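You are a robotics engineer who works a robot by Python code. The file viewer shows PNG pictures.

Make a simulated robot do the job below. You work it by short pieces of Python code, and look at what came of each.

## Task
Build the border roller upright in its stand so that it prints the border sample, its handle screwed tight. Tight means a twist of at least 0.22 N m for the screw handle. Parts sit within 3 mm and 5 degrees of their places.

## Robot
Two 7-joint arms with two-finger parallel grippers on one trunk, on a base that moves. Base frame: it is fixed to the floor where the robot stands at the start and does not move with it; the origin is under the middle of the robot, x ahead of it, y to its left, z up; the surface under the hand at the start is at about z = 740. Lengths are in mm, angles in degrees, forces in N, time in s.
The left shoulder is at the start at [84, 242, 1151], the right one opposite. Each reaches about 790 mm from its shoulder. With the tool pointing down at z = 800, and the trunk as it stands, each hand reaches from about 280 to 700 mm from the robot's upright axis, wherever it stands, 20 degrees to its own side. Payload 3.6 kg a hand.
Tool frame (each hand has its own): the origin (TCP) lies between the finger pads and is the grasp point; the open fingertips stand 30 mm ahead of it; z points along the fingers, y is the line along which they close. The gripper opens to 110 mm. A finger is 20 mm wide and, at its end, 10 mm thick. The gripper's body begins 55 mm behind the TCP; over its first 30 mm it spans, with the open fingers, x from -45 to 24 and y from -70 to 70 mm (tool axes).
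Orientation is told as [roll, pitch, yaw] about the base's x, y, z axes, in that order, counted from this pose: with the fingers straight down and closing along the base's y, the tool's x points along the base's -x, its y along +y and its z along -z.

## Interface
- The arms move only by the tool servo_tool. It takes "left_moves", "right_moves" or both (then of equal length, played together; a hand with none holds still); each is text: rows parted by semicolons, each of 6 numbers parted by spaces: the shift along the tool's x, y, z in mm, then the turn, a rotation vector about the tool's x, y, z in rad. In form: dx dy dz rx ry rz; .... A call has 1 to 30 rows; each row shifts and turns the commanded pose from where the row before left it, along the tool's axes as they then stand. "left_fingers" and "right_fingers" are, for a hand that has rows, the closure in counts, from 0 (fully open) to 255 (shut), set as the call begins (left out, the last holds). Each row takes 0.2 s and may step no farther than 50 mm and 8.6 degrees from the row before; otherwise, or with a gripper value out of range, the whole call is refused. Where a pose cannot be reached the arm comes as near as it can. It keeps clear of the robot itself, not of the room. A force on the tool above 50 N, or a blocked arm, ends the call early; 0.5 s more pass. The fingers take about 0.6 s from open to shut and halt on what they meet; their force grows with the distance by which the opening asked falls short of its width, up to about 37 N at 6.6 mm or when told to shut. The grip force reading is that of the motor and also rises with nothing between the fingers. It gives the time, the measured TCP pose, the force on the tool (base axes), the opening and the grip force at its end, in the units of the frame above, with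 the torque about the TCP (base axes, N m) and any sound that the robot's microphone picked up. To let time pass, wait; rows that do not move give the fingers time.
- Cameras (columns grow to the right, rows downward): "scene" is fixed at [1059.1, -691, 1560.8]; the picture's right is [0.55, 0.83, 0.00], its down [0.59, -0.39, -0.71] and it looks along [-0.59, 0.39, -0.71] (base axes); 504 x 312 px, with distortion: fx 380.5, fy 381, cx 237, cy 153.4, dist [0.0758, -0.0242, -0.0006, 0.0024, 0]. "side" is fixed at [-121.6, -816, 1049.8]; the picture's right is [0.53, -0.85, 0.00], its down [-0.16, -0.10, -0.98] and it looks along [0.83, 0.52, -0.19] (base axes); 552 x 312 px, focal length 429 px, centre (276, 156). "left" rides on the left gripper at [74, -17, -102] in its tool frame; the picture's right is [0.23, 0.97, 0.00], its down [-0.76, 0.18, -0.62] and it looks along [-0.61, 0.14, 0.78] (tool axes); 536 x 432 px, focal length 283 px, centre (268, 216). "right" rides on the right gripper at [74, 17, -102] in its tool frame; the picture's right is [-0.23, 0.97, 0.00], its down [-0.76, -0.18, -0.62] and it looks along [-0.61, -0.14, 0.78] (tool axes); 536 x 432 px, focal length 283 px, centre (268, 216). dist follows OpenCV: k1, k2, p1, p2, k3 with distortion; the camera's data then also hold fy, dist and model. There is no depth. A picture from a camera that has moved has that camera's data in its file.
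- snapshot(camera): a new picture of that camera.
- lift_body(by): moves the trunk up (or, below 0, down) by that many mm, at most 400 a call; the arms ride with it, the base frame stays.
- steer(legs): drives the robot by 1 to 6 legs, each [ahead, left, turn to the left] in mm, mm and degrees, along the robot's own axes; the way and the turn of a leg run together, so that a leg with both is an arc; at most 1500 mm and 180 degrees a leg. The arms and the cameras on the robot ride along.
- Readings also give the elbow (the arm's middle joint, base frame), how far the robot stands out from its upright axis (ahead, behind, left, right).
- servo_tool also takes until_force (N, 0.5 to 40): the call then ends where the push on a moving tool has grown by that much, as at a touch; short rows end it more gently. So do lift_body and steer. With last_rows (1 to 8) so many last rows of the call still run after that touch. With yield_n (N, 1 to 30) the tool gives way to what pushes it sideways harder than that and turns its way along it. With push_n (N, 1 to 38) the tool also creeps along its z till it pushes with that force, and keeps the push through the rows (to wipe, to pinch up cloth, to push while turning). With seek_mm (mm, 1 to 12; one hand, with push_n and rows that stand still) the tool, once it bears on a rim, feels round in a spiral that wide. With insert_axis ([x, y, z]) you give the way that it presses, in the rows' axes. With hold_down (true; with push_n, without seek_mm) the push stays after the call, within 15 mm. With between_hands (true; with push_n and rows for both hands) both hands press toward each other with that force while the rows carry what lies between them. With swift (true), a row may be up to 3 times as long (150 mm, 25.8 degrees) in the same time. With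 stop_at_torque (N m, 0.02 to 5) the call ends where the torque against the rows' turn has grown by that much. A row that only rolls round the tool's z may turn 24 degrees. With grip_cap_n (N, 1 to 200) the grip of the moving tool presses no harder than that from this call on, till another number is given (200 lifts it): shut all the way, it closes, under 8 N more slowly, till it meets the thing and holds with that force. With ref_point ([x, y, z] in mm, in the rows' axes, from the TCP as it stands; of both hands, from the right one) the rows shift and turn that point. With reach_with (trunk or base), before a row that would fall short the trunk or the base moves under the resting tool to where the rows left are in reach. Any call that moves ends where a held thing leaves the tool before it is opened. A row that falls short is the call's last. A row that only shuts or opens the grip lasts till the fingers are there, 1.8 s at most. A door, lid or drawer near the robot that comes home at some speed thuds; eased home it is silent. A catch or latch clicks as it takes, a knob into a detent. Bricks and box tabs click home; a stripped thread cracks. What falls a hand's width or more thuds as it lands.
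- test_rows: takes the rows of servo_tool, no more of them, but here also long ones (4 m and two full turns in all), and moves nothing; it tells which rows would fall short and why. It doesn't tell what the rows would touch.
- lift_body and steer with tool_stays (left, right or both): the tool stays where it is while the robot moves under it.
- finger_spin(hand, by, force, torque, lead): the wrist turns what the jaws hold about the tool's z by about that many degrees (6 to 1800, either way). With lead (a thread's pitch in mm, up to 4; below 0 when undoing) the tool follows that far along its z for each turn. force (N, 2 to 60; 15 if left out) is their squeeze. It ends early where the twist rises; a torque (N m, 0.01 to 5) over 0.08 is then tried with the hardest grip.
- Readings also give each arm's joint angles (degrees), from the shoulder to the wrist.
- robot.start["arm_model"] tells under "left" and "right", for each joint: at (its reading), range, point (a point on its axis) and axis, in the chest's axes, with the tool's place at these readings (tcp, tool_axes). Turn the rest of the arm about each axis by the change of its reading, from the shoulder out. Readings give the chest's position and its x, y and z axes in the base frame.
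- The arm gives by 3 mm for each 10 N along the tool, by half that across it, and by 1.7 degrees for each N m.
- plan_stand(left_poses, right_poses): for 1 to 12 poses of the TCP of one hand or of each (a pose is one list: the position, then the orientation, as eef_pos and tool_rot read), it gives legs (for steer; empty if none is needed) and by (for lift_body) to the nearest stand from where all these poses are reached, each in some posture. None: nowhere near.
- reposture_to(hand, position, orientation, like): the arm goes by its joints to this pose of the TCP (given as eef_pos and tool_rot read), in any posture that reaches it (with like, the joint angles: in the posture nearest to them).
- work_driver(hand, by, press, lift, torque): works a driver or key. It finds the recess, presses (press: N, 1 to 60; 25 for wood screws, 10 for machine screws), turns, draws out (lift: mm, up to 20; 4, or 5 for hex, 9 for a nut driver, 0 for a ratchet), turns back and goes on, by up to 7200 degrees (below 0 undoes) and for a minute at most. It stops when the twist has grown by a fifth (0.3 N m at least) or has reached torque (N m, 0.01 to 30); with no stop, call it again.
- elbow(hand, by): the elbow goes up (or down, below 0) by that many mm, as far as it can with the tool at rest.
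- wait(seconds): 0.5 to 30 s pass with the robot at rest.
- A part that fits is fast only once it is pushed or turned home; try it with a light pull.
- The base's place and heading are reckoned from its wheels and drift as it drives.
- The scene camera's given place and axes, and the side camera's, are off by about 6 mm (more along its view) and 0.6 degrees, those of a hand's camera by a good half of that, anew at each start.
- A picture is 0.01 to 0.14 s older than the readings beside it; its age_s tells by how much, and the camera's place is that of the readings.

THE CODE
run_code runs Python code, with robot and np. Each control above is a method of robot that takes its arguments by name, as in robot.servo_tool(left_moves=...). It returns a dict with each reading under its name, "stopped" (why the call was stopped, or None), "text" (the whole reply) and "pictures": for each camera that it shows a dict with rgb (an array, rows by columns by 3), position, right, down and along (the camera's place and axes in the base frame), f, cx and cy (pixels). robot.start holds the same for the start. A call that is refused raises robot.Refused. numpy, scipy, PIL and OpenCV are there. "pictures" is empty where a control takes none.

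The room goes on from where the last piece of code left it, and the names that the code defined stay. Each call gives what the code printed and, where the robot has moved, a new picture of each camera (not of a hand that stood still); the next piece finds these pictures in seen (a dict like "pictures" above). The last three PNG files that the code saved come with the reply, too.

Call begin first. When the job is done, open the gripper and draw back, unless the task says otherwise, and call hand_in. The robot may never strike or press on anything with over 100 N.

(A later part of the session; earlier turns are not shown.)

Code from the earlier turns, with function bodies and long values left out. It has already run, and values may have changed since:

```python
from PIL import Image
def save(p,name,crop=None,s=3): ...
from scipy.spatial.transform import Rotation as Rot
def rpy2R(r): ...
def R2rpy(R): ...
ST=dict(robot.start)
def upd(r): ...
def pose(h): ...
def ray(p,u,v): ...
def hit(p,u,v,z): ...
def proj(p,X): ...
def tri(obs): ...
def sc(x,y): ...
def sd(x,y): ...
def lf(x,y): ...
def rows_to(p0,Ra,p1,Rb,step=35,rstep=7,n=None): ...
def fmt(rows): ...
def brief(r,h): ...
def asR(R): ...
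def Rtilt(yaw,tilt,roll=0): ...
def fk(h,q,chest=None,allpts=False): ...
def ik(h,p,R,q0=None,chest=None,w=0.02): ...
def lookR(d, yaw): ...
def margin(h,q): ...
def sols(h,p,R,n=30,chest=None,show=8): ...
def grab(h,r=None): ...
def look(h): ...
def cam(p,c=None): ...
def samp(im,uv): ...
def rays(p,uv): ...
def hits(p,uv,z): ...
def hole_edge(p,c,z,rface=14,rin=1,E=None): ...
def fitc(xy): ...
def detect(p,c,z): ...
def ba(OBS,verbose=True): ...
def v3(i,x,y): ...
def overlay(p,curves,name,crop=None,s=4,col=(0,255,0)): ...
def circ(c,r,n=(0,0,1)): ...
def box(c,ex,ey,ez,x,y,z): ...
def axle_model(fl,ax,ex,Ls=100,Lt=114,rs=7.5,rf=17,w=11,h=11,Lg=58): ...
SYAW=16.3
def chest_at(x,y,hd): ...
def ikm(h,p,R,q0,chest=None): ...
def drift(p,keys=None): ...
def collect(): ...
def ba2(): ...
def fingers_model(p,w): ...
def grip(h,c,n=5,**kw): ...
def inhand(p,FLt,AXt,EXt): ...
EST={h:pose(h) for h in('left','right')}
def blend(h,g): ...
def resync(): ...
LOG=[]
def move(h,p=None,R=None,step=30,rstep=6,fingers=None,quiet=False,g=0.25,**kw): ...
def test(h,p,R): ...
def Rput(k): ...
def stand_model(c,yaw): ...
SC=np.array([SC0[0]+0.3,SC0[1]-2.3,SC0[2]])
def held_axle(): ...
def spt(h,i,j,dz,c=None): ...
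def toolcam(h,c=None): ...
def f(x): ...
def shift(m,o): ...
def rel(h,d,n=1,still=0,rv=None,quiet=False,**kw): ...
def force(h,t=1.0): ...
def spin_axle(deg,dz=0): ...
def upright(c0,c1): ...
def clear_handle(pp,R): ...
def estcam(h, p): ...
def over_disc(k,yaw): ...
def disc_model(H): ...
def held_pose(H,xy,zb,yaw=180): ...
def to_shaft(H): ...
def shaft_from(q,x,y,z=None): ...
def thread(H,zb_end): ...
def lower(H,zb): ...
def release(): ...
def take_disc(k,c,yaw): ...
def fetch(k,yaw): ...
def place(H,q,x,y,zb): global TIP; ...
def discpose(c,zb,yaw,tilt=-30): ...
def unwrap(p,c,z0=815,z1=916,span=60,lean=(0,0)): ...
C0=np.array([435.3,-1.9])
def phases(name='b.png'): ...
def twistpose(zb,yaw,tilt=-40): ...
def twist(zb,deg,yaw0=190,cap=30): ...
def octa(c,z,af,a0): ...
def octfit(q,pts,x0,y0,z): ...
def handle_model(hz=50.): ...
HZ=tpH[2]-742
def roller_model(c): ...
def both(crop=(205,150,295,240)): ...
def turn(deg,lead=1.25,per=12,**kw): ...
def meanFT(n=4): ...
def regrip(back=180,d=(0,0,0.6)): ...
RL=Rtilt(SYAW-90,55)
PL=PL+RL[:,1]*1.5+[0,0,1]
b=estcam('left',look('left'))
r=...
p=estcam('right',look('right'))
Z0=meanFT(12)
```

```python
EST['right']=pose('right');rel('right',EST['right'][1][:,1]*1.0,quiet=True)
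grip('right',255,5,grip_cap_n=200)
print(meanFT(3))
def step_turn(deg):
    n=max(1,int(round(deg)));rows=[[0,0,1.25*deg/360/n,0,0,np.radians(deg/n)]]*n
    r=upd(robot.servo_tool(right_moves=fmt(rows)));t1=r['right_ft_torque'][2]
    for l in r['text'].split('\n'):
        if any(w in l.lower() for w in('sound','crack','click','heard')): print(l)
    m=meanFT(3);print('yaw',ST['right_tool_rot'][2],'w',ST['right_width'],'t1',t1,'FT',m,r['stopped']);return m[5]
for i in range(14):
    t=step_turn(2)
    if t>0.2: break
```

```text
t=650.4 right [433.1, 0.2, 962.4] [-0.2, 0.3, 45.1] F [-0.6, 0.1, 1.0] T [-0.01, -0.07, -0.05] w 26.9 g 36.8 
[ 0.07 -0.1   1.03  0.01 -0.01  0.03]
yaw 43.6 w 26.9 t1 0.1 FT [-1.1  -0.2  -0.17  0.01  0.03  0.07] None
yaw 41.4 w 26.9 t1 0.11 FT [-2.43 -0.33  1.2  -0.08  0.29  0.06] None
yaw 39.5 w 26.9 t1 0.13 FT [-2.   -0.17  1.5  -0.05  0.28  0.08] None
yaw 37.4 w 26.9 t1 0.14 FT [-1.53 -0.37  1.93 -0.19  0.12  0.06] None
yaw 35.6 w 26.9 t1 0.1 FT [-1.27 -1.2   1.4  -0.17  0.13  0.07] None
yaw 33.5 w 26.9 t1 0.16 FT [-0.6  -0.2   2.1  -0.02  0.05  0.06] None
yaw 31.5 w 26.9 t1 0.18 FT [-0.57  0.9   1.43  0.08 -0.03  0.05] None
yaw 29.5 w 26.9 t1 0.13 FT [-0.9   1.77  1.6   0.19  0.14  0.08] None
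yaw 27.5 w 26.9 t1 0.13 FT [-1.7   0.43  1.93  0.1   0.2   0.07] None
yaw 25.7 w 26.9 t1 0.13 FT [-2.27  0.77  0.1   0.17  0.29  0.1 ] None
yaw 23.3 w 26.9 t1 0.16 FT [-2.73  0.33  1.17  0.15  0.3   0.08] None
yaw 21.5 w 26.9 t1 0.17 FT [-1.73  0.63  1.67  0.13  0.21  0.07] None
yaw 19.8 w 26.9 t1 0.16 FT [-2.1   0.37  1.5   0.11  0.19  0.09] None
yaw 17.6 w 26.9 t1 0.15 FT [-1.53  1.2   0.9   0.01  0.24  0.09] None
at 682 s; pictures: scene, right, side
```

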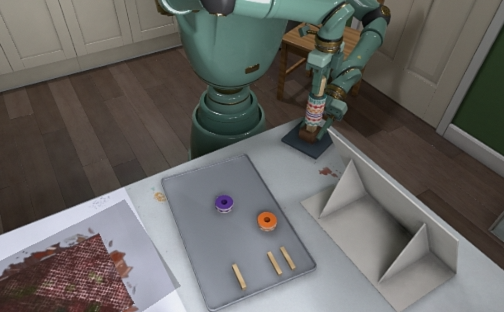

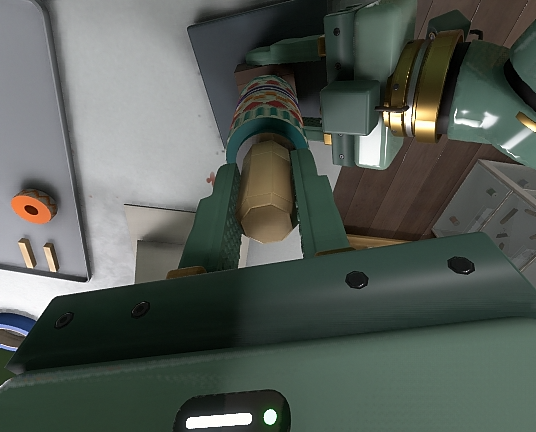

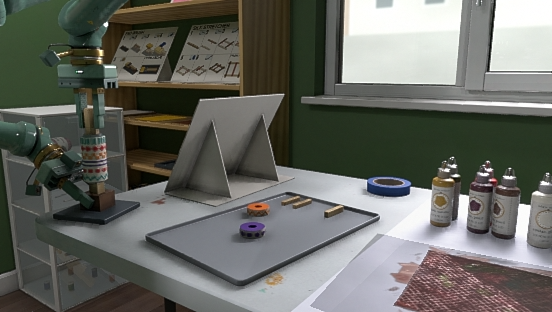

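```python
HIST=[]
def step_turn(deg):
    n=max(1,int(round(deg)));rows=[[0,0,1.25*deg/360/n,0,0,np.radians(deg/n)]]*n
    r=upd(robot.servo_tool(right_moves=fmt(rows)));t1=r['right_ft_torque'][2]
    for l in r['text'].split('\n'):
        if any(w in l.lower() for w in('sound','crack','click','heard')): print(l)
    ts=[force('right',0.5)[1][2] for i in range(2)]
    print('yaw',ST['right_tool_rot'][2],'q7',ST['right_joint angles'][6],'w',ST['right_width'],'t1',t1,'then',ts,'F',ST['right_ft_force'],'left',ST['left_tool_rot'][2],r['stopped']);HIST.append((ST['right_tool_rot'][2],t1,*ts));return t1
for i in range(14):
    step_turn(4)
    if len(HIST)>1 and (HIST[-1][1]+HIST[-2][1])/2>0.29 or HIST[-1][1]>0.36: break
p=estcam('right',look('right'));overlay(p,handle_model(HZ),'a.png',(180,40,350,260),5)
```

```text
yaw 13.8 q7 87.7 w 26.9 t1 0.21 then [np.float64(0.16), np.float64(0.09)] F [-2.2, 1.9, 1.1] left -73.9 None
yaw 9.4 q7 91.3 w 26.9 t1 0.18 then [np.float64(0.11), np.float64(0.08)] F [-0.7, 1.6, 0.8] left -73.9 None
yaw 5.6 q7 94.4 w 26.9 t1 0.22 then [np.float64(0.21), np.float64(0.15)] F [-3.1, 1.5, 1.4] left -73.9 None
yaw 1.6 q7 97.9 w 26.9 t1 0.21 then [np.float64(0.1), np.float64(0.09)] F [-1.9, -0.6, 2.1] left -73.9 None
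yaw -2.3 q7 101.1 w 26.9 t1 0.23 then [np.float64(0.12), np.float64(0.13)] F [-2.5, 1.5, 1.5] left -73.9 None
yaw -6.7 q7 104.6 w 26.9 t1 0.24 then [np.float64(0.14), np.float64(0.14)] F [-2.0, 2.7, 1.0] left -74.0 None
yaw -10.3 q7 107.7 w 26.9 t1 0.26 then [np.float64(0.15), np.float64(0.14)] F [-1.3, 2.2, 2.3] left -74.0 None
yaw -14.5 q7 111.1 w 26.9 t1 0.28 then [np.float64(0.2), np.float64(0.09)] F [-2.9, 0.7, -0.2] left -74.0 None
yaw -18.3 q7 114.3 w 26.9 t1 0.3 then [np.float64(0.17), np.float64(0.1)] F [-1.4, 3.1, -0.3] left -74.0 None
at 701 s; pictures: scene, right, side, a.png
```

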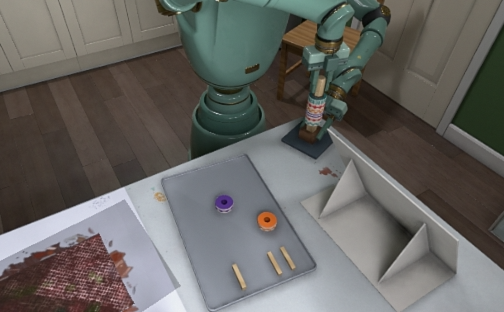

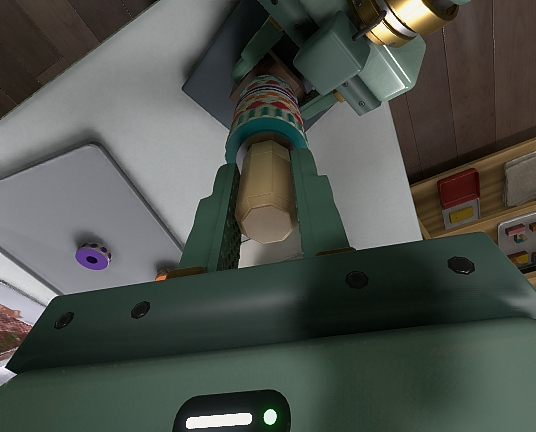

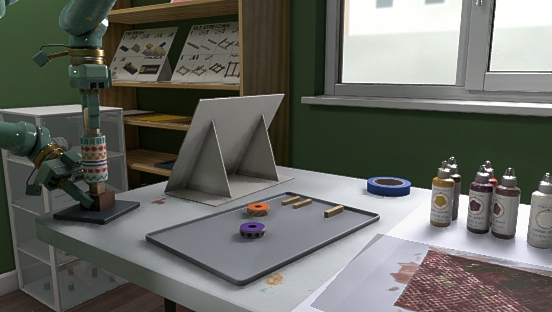

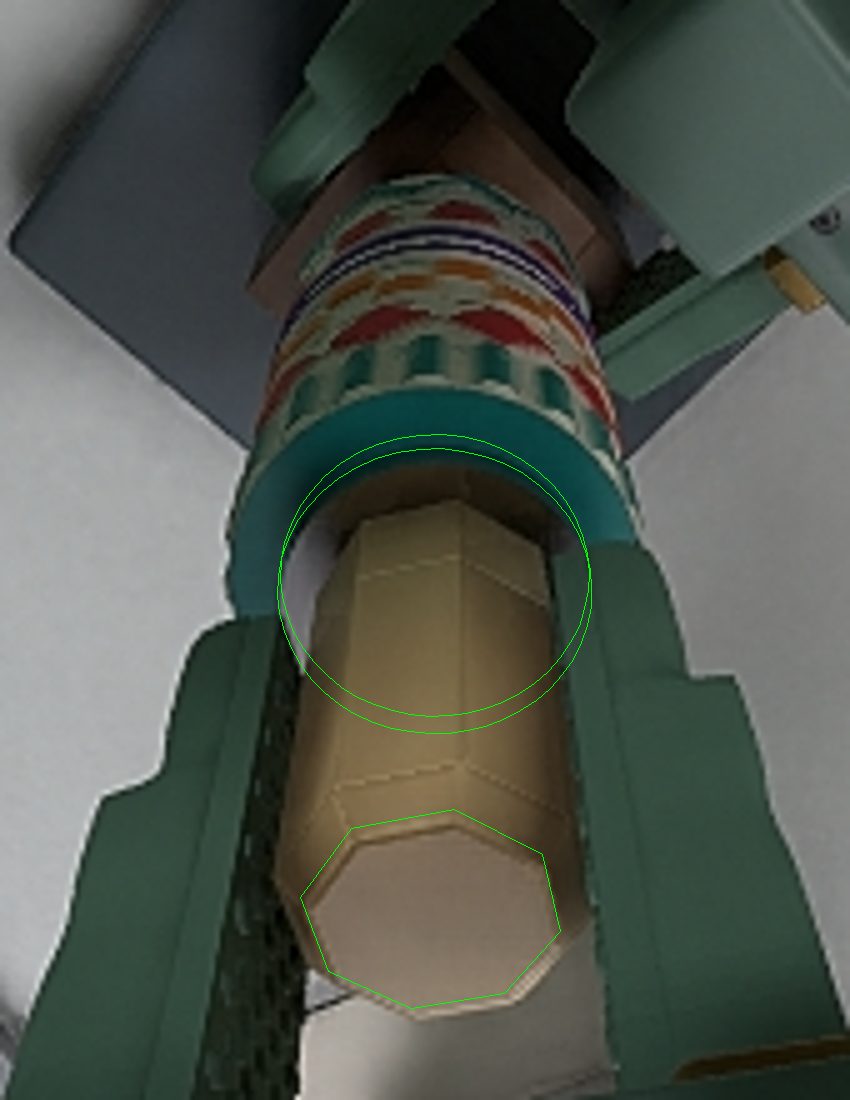

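```python
for i in range(6):
    step_turn(4)
    if (HIST[-1][1]+HIST[-2][1])/2>0.345 or HIST[-1][1]>0.39: break
Hh=np.array(HIST);c=np.polyfit(-Hh[:,0],Hh[:,1],1);print('slope',c[0],'fit at end',np.polyval(c,-Hh[-1,0]))
print([l for t in LOG for l in t.split('\n') if any(w in l.lower() for w in('sound','crack','click','heard','thud'))])
```

```text
yaw -22.6 q7 117.8 w 26.9 t1 0.31 then [np.float64(0.2), np.float64(0.16)] F [-2.1, 0.9, 2.5] left -74.0 None
yaw -26.6 q7 120.9 w 26.9 t1 0.29 then [np.float64(0.24), np.float64(0.15)] F [-2.3, 1.5, 2.3] left -74.0 None
yaw -30.2 q7 124.8 w 26.9 t1 0.26 then [np.float64(0.14), np.float64(0.12)] F [-2.8, 1.1, 1.5] left -74.0 None
yaw -34.4 q7 128.1 w 26.9 t1 0.29 then [np.float64(0.23), np.float64(0.15)] F [-2.4, 1.3, 2.4] left -74.0 None
yaw -38.4 q7 133.4 w 26.9 t1 0.25 then [np.float64(0.23), np.float64(0.16)] F [-1.6, 3.1, 1.8] left -74.0 None
yaw -42.3 q7 136.5 w 26.9 t1 0.32 then [np.float64(0.2), np.float64(0.16)] F [-1.0, 1.5, 0.4] left -74.0 None
slope 0.0018767951289573267 fit at end 0.3090042268295234
[]
at 713 s; pictures: scene, right, side
```

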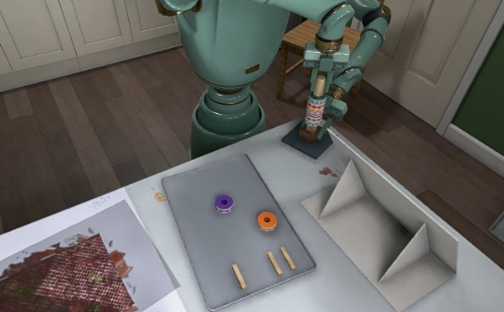

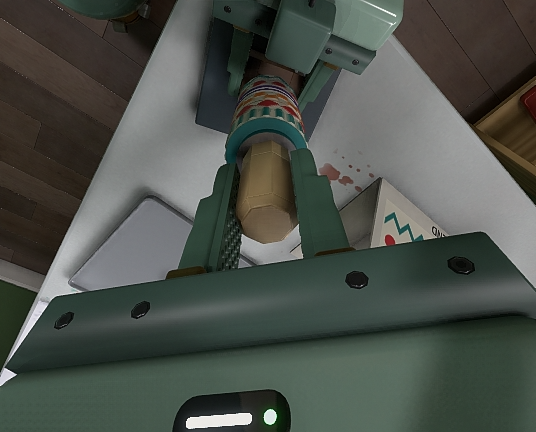

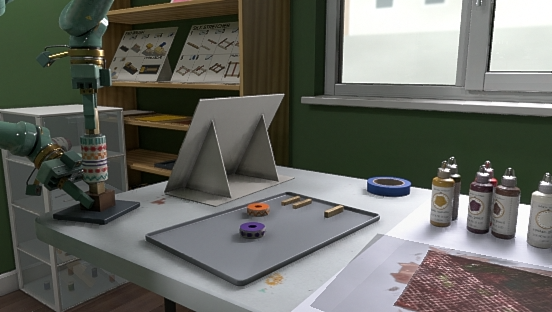

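```python
regrip(90,(-0.6,0.5,0.5))
print(meanFT(3))
rows=[[0,0,1.25/360,0,0,np.radians(1)]]*30
r=upd(robot.servo_tool(right_moves=fmt(rows),stop_at_torque=0.33));brief(r,'right');print(r['text'])
```

```text
t=714.1 right [434.0, -1.3, 962.0] [0.0, -0.3, -42.8] F [-0.5, 0.2, 0.4] T [-0.04, 0.0, -0.02] w 40.9 g 0.0 
t=717.8 right [433.5, 0.3, 962.1] [-0.2, 0.1, 47.3] F [0.6, 0.1, -0.4] T [0.0, 0.0, -0.02] w 26.9 g 36.9 
[ 0.2  -0.53  0.3   0.01  0.01 -0.01]
t=720.4 right [432.7, 1.0, 962.5] [-0.3, 0.2, 46.0] F [-0.6, -0.9, 0.5] T [-0.05, -0.02, 0.09] w 26.9 g 36.8 STOP:stopped in row 3 (right hand): the torque grew by the amount asked; the commanded pose is now the measured one
time_s: 720.4
left_eef_pos: [429.3, 16.0, 787.9]
left_tool_rot: [-0.1, -54.9, -74.1]
left_ft_force: [-1.9, 0.9, 0.4]
left_ft_torque: [-0.08, -0.13, 0.06]
left_width: 51.7
left_finger_force: 15.1
left_joint angles: [62.7, 39.1, -83.7, 105.4, 75.4, -30.0, -7.0]
left_elbow: [256.6, 417.5, 961.8]
right_eef_pos: [432.7, 1.0, 962.5]
right_tool_rot: [-0.3, 0.2, 46.0]
right_ft_force: [-0.6, -0.9, 0.5]
right_ft_torque: [-0.05, -0.02, 0.09]
right_width: 26.9
right_finger_force: 36.8
right_joint angles: [116.6, 11.0, -102.4, 94.0, 132.9, -96.1, 63.2]
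right_elbow: [357.4, -270.5, 1201.1]
right joints allow a turn about the tool's z of: [140.0, -270.0]
trunk travel left (down, up): [-241.0, 522.0]
robot x, y, heading: [-38.2, 2.4, 0.1]
stands out: [531.0, 299.0, 481.0, 333.0]
chest position: [34.3, -0.0, 1127.2]
chest axes: [[0.9785, -0.0009, -0.2065], [0.0009, 1.0, 0.0], [0.2065, -0.0002, 0.9785]]
stopped in row 3 (right hand): the torque grew by the amount asked; the commanded pose is now the measured one
at 720 s; pictures: scene, right, side, a.png
```

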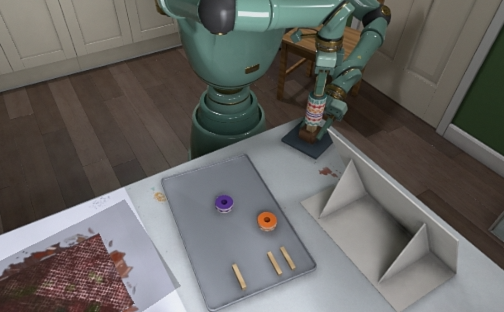

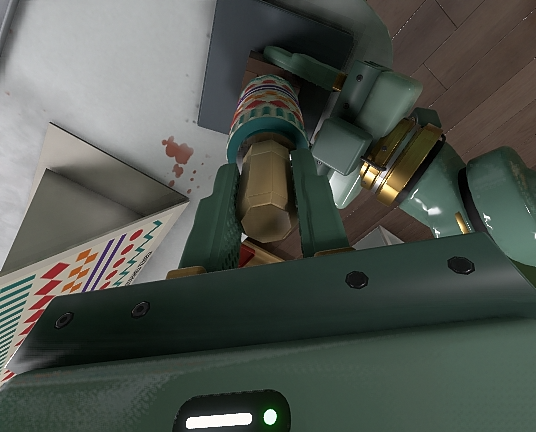

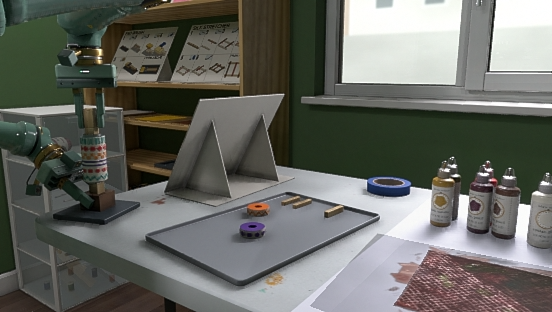

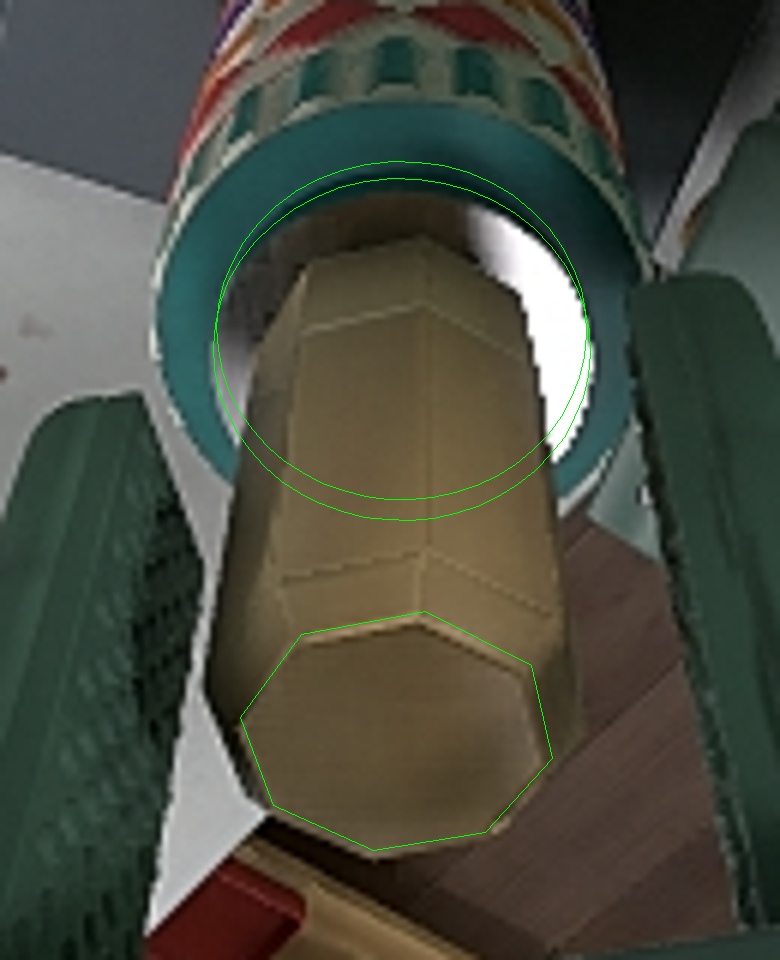

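```python
grip('right',110,4)
EST['right']=pose('right');p,R=EST['right']
move('right',p+[0,0,65],R,step=8,until_force=5)
move('right',[400,-170,1060],Rtilt(60,0),step=20,fingers=0)
grip('left',60,5,grip_cap_n=200)
EST['left']=pose('left');p,R=EST['left']
move('left',p-R[:,2]*80,R,step=6,until_force=5)
move('left',p-R[:,2]*140+[0,0,30],R,step=15,fingers=0)
a_=np.radians(-95);Lv=np.array([SC[0]-175*np.cos(a_),SC[1]-175*np.sin(a_),935])
move('left',Lv,Rtilt(-95,52),step=15)
b=look('left');a=look('right')
m=stand_model(SC,SYAW)+[[[*SC[:2],753],[*SC[:2],975]]]
I=overlay(b,m,None,(170,20,360,260),5);I.rotate(180).save('a.png')
overlay(a,m,'b.png',(230,40,480,250),4)
u,th,zs=unwrap(b,C0,z0=812,z1=920);Image.fromarray(u.astype(np.uint8)).save('c.png')
```

```text
t=721.6 right [432.4, 1.1, 962.7] [-0.3, 0.3, 46.0] F [-0.6, -0.3, -0.7] T [0.01, -0.01, 0.03] w 62.8 g 0.0 
t=724.7 right [434.0, 0.9, 1028.1] [-0.4, 0.3, 46.1] F [0.1, -0.6, -0.3] T [-0.04, -0.04, -0.01] w 62.8 g 0.0 
t=727.1 right [399.7, -171.2, 1060.3] [0.1, -0.2, 60.0] F [-0.6, 0.5, 0.0] T [-0.04, -0.02, 0.0] w 109.7 g 0.1 
t=728.5 left [429.3, 16.7, 786.8] [-0.2, -54.9, -74.0] F [0.0, 0.0, 0.5] T [0.02, 0.03, 0.01] w 83.9 g 0.0 
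t=732.2 left [411.5, 78.5, 833.2] [-0.2, -54.9, -74.0] F [0.1, -0.3, -0.6] T [0.0, 0.01, 0.03] w 83.9 g 0.0 
t=733.9 left [399.6, 127.9, 896.3] [-0.1, -55.0, -73.9] F [-0.1, 0.4, -1.0] T [-0.03, -0.02, 0.02] w 110.0 g 0.1 
t=735.4 left [449.3, 171.5, 934.3] [0.5, -52.2, -95.3] F [0.0, -0.4, -0.5] T [-0.02, 0.0, 0.02] w 110.0 g 0.1
at 736 s; pictures: scene, right, left, side, a.png, b.png, c.png
```

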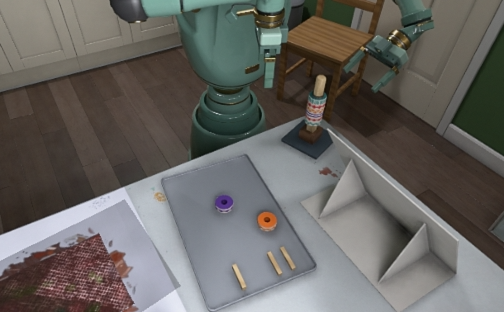

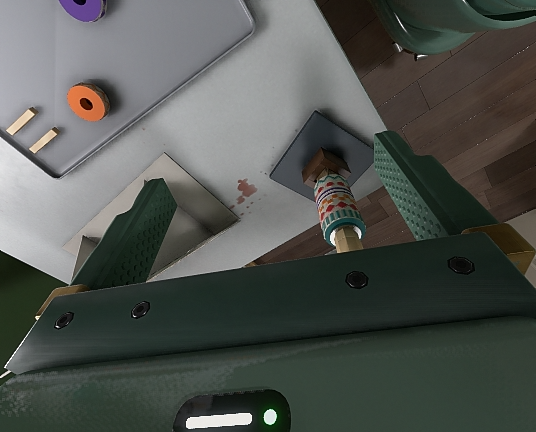

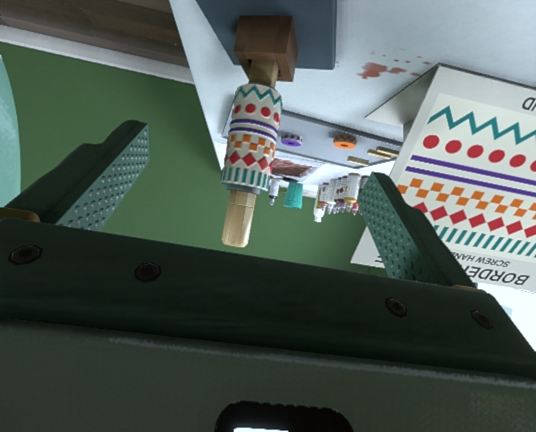

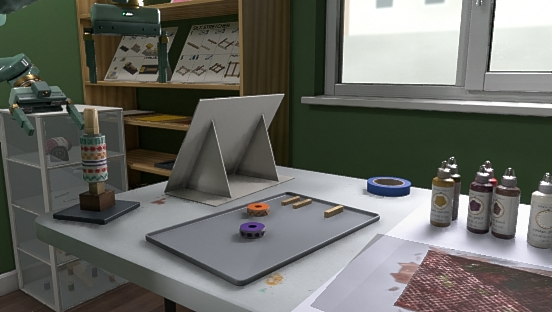

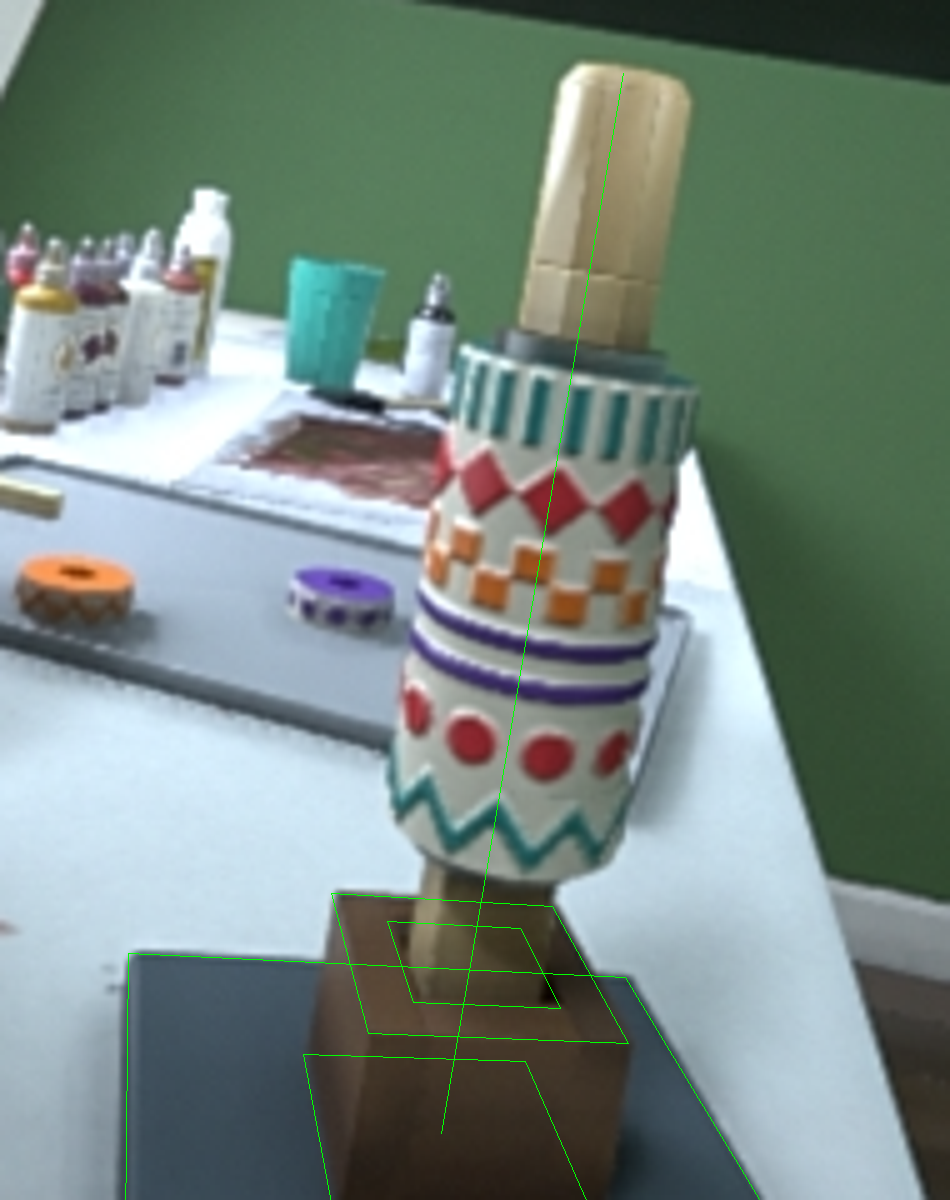

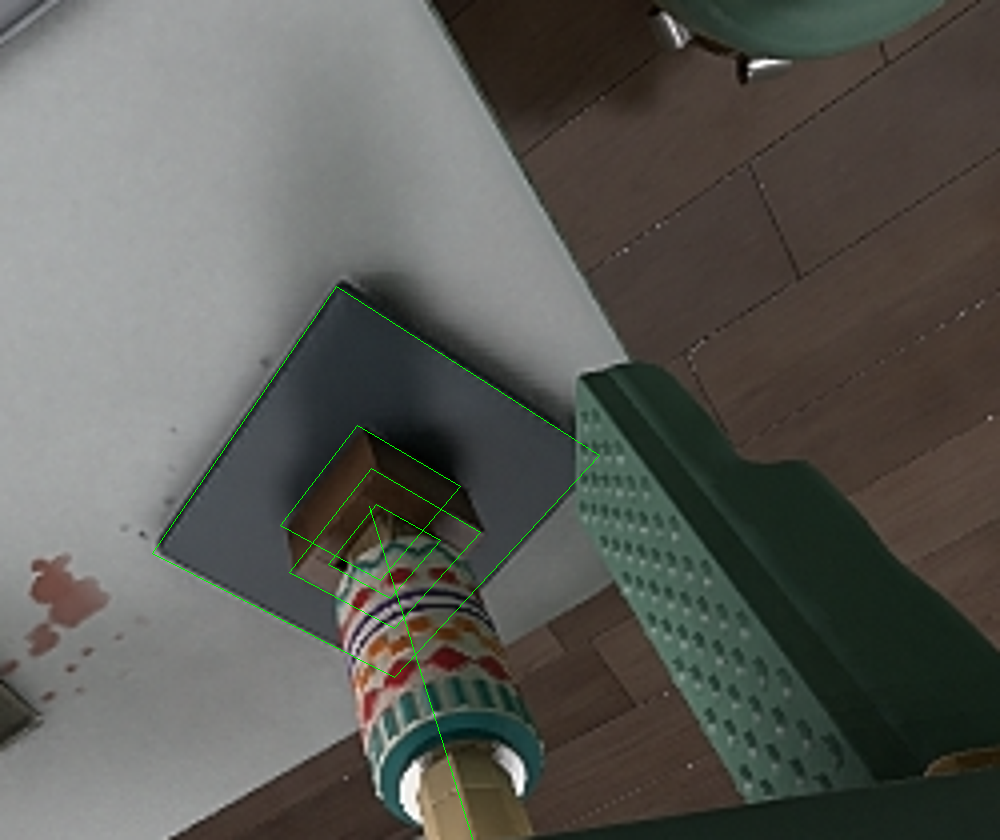

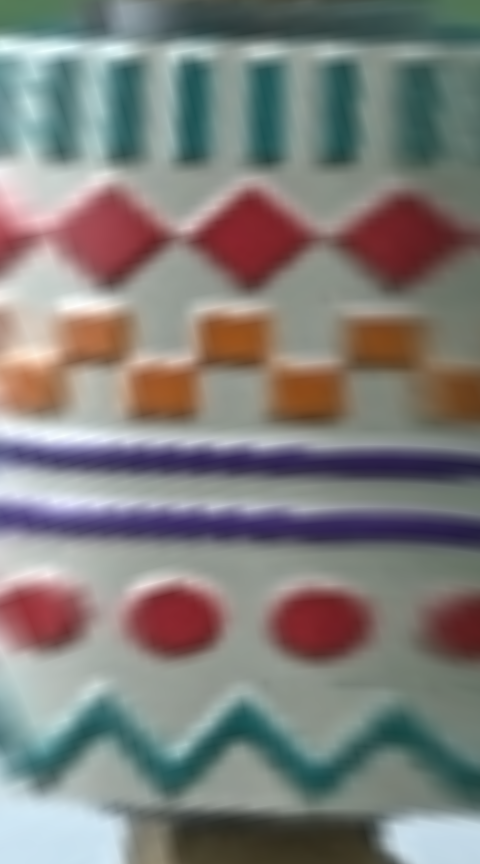

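```python
C1=np.array([434.4,-0.8])
def tw_pose(zb,yaw): 
    R=Rtilt(yaw,-42);return np.array([C1[0],C1[1],zb+5.0])-R@np.array([-7.3,0,30]),R
pp,R=tw_pose(865,186)
move('right',[370,-150,1040],Rtilt(140,-15),step=20,quiet=True)
move('right',[345,-40,1020],R,step=20,fingers=90,quiet=True)
move('right',pp+[-65,-7,35],R,step=12,until_force=5)
r=move('right',pp,R,step=4,until_force=4);print(ST['right_joint angles'])
a=estcam('right',look('right'));overlay(a,[circ([*C1,913],24),circ([*C1,865],24)],'a.png',(130,20,410,260),4)
b=look('left');overlay(b,[],None,(170,20,360,260),5).rotate(180).save('b.png')
```

```text
t=746.1 right [353.8, -10.5, 932.0] [-0.3, 42.2, -174.5] F [0.1, 0.2, -0.9] T [-0.01, 0.0, -0.02] w 70.7 g 0.0 
t=750.4 right [419.1, -3.1, 895.4] [0.0, 41.8, -174.0] F [0.0, -0.1, 0.0] T [-0.01, -0.01, 0.02] w 70.7 g 0.1 
[85.5, 16.2, -93.1, 122.5, 73.1, -122.0, -41.5]
at 751 s; pictures: scene, right, side, a.png, b.png
```

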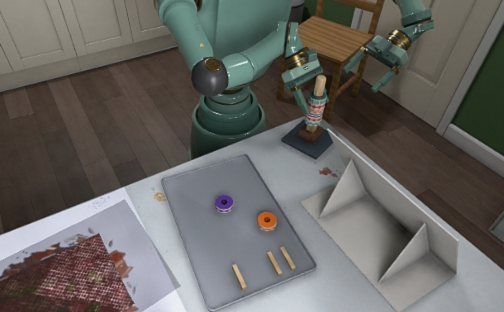

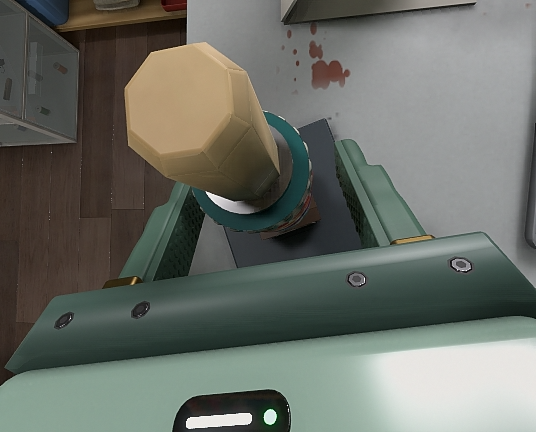

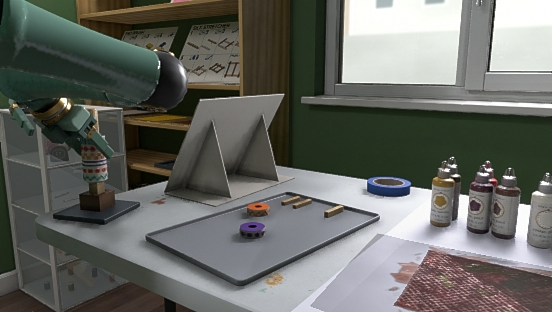

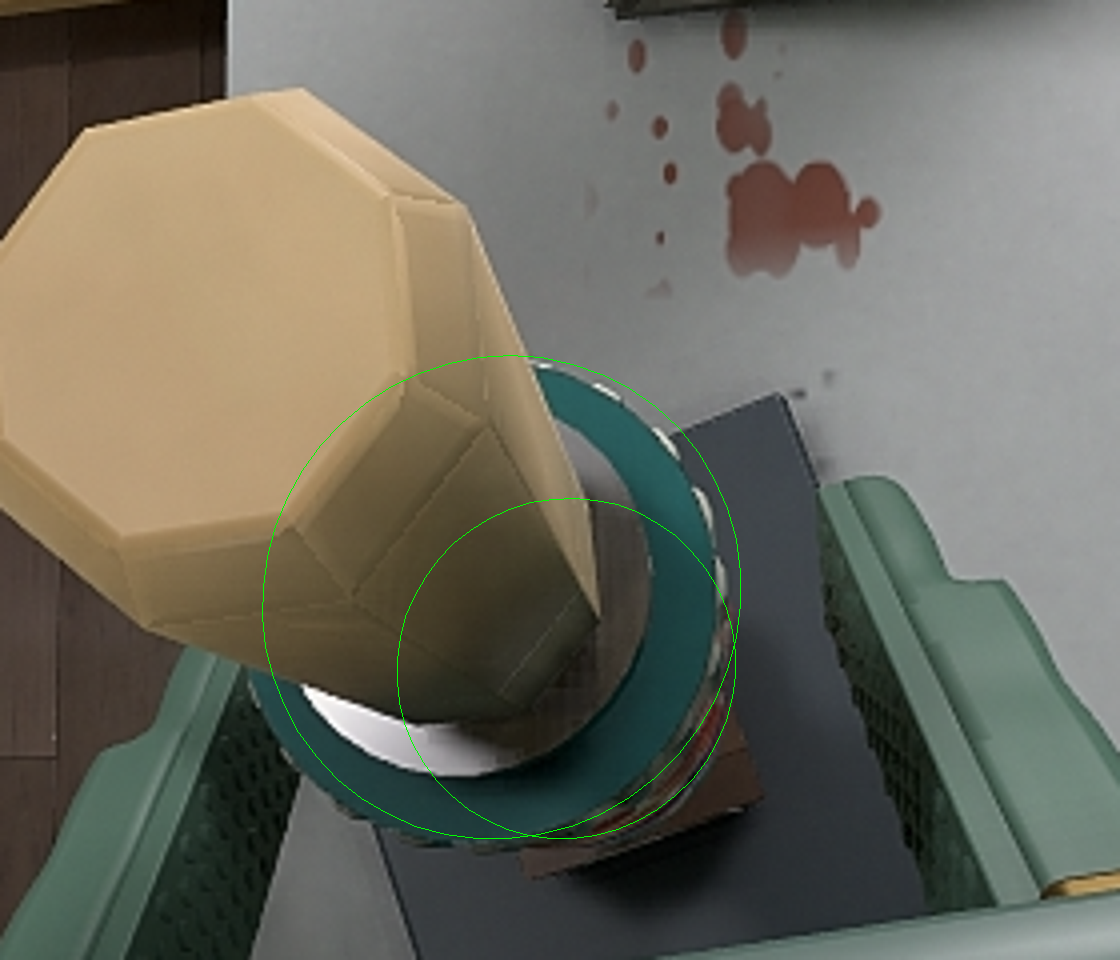

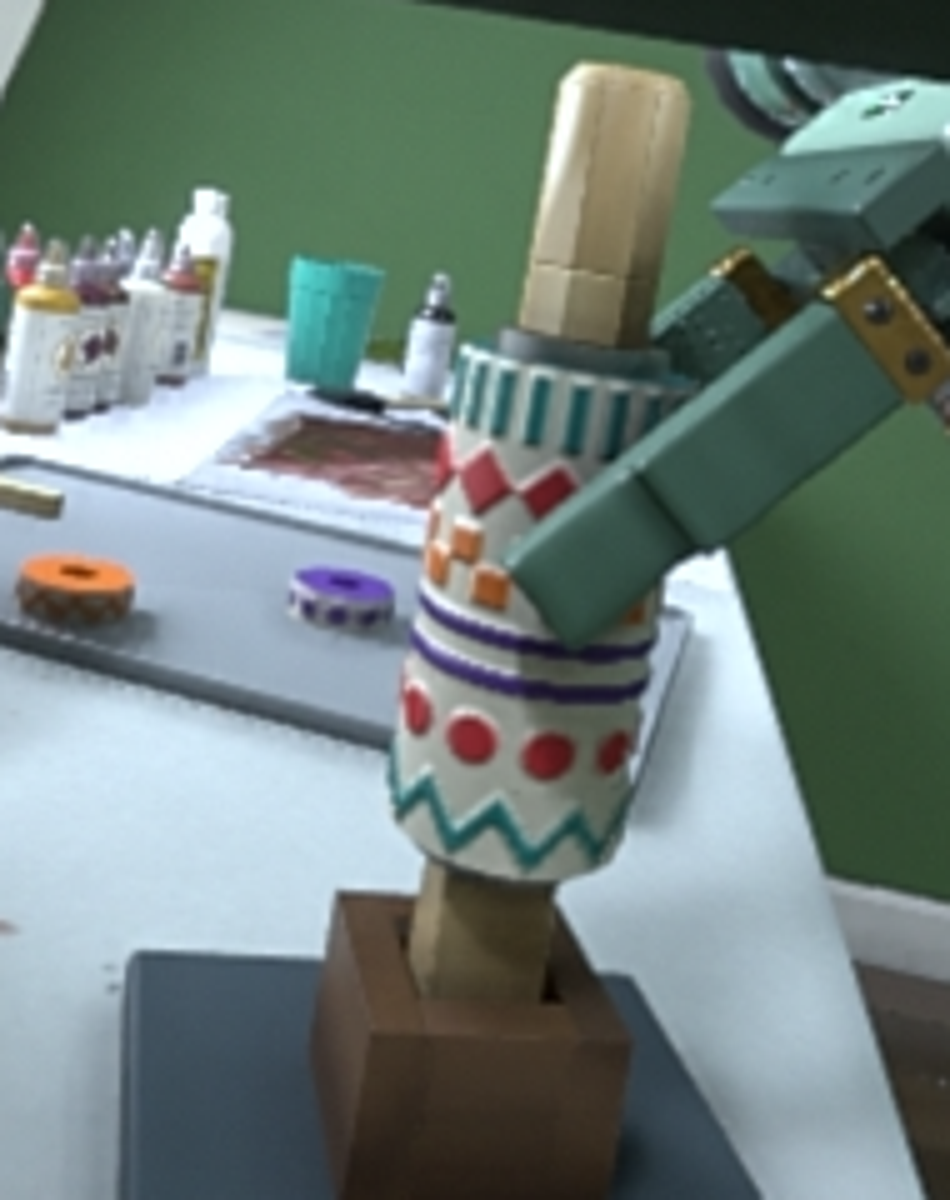

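```python
C1=C1+[-0.7,1.6]
def twist2(zb,deg,yaw0=186):
    pp,R=tw_pose(zb,yaw0)
    r=move('right',pp,R,step=3,rstep=3,until_force=4,g=0,quiet=True)
    if r['stopped']: return False
    grip('right',255,6,grip_cap_n=14)
    p,R=EST['right'];c=np.array([*C1,p[2]]);Q=Rot.from_euler('z',deg,degrees=True).as_matrix()
    r=move('right',c+Q@(p-c),Q@R,rstep=0.8,g=0,stop_at_torque=0.1)
    grip('right',90,4);return not r['stopped']
ok=twist2(865,12);print(ok)
p,R=EST['right'];move('right',p+[-12,-3,30],R,step=5,until_force=4,g=0)
b=look('left');overlay(b,[],None,(170,20,360,260),5).rotate(180).save('b.png')
u,th,zs=unwrap(b,C0,z0=812,z1=975);Image.fromarray(u.astype(np.uint8)).save('c.png')
```

```text
t=755.0 right [417.6, -1.0, 896.0] [0.5, 42.2, -173.6] F [0.9, -1.4, 1.6] T [-0.04, -0.06, -0.01] w 49.0 g 11.3 
t=757.2 right [420.6, -2.4, 896.8] [0.2, 42.2, -168.2] F [-0.5, 0.7, 3.2] T [-0.02, 0.0, -0.05] w 49.0 g 10.8 STOP:stopped in row 9 (right hand): the torque grew by the amount asked; the commanded pose is now the measured one
t=758.3 right [420.2, -2.6, 896.7] [0.3, 42.0, -168.2] F [0.4, -0.2, -0.1] T [-0.02, 0.0, -0.01] w 71.0 g 0.0 
False
t=760.2 right [407.4, -6.7, 926.3] [0.3, 42.0, -168.2] F [0.6, -0.3, 0.0] T [0.0, 0.01, -0.01] w 71.0 g 0.1
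at 761 s; pictures: scene, right, side, b.png, c.png
```

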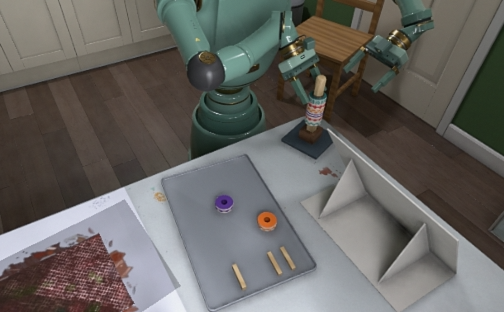

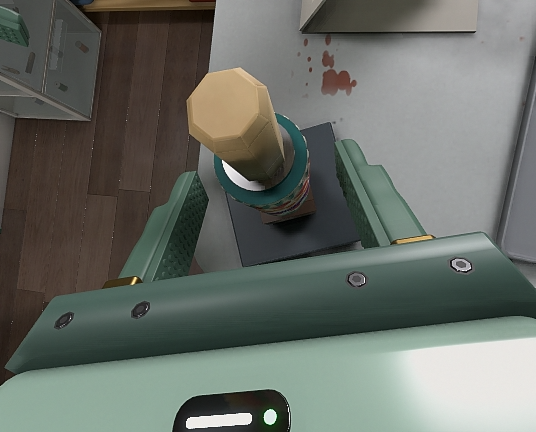

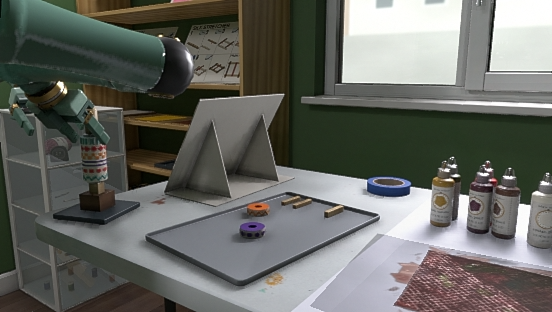

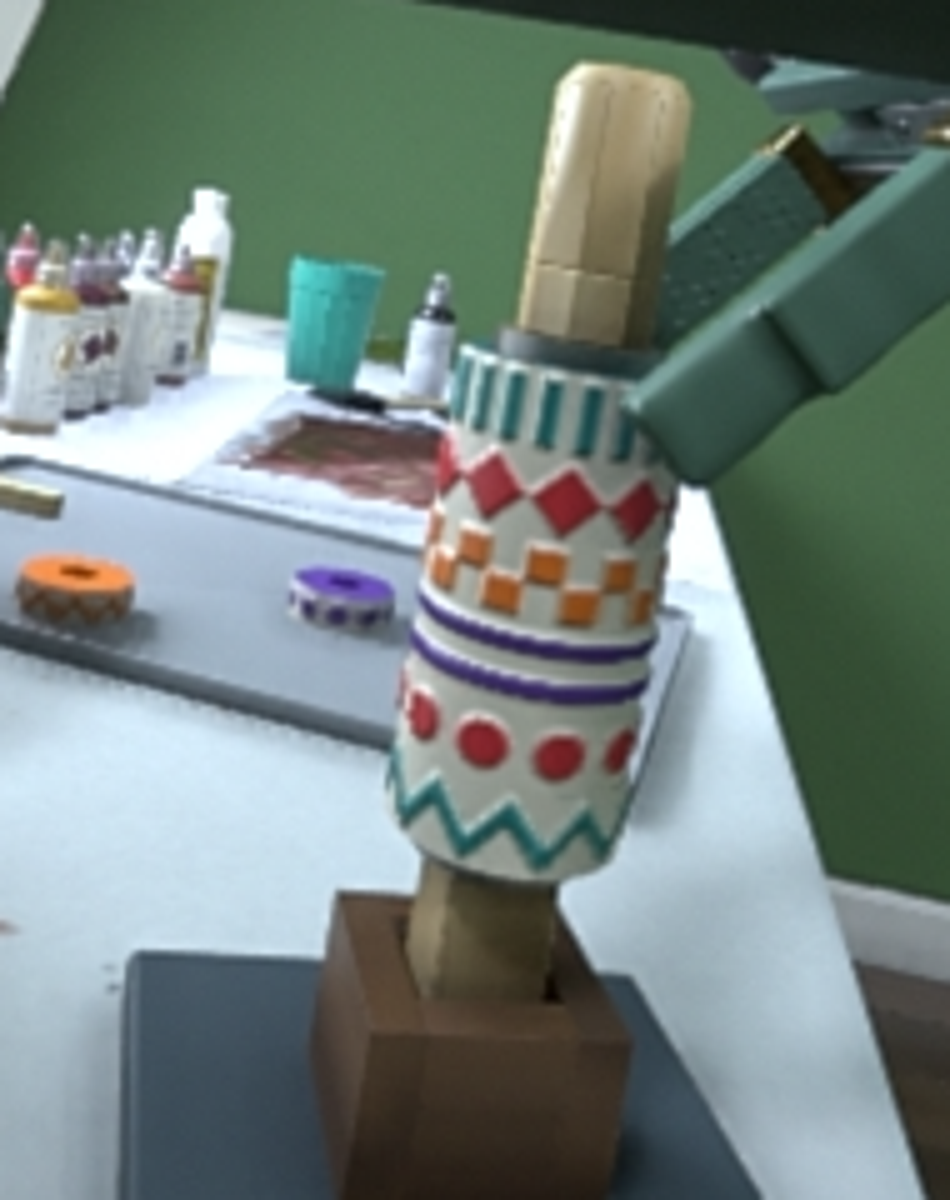

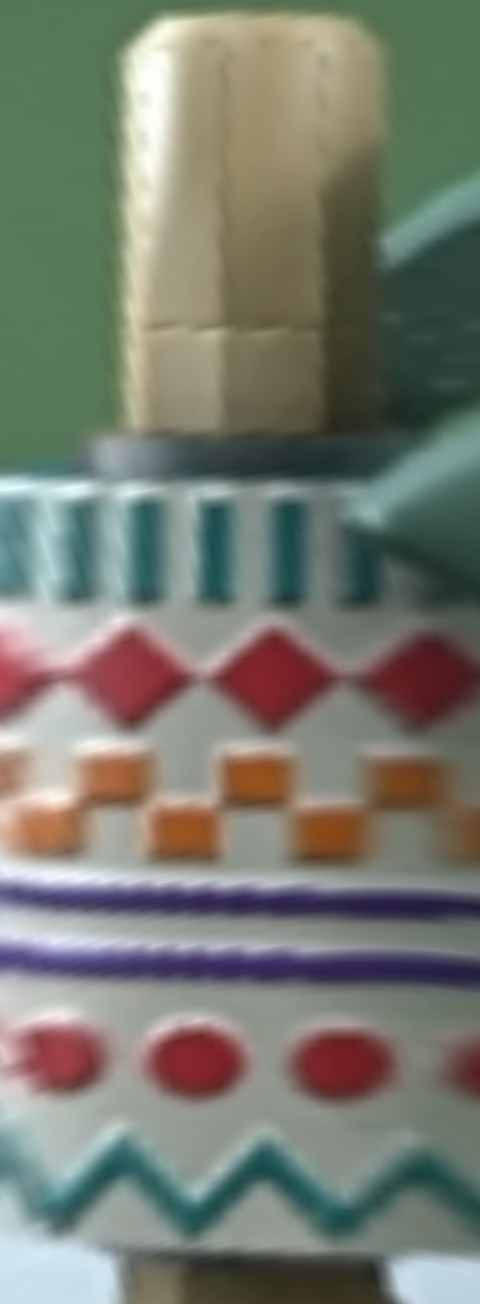

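```python
p,R=EST['right'];move('right',p+[-45,-10,35],R,step=8,until_force=5,quiet=True)
move('right',[365,-30,1045],Rtilt(170,-25),step=15,quiet=True)
move('right',[420,-10,1045],Rtilt(96.5,0),step=15,quiet=True)
def over_handle(yaw):
    move('right',[*C1,1040],Rtilt(yaw,0),step=15,fingers=130,quiet=True)
    r=move('right',[*C1,985],Rtilt(yaw,0),step=6,until_force=4,quiet=True)
    if not r['stopped']: r=move('right',[*C1,962],Rtilt(yaw,0),step=4,until_force=4)
    p=estcam('right',look('right'));overlay(p,handle_model(HZ),'a.png',(200,100,330,260),6);return r
over_handle(51.5)
def left_to_block():
    move('left',PL-RL[:,2]*130+[0,0,20],RL,step=15,rstep=4,fingers=70,quiet=True)
    r=move('left',PL-RL[:,2]*20,RL,step=6,until_force=4,quiet=True)
    if not r['stopped']: r=move('left',PL,RL,step=3,until_force=4,g=0.1)
    b=estcam('left',look('left'));overlay(b,stand_model(SC,SYAW),'b.png',(130,40,400,270),4);return r
PL=PL+[-1.2,0.5,0]
r=left_to_block()
```

```text
t=775.5 right [433.7, 0.1, 962.9] [0.2, 0.1, 51.5] F [-0.9, -1.2, 0.8] T [0.0, 0.02, 0.0] w 54.2 g 0.0 
t=784.9 left [429.2, 16.3, 784.5] [0.1, -54.9, -73.7] F [-0.1, -0.1, -0.5] T [-0.02, 0.0, -0.02] w 80.1 g 0.1
at 785 s; pictures: scene, right, left, side, a.png, b.png
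```

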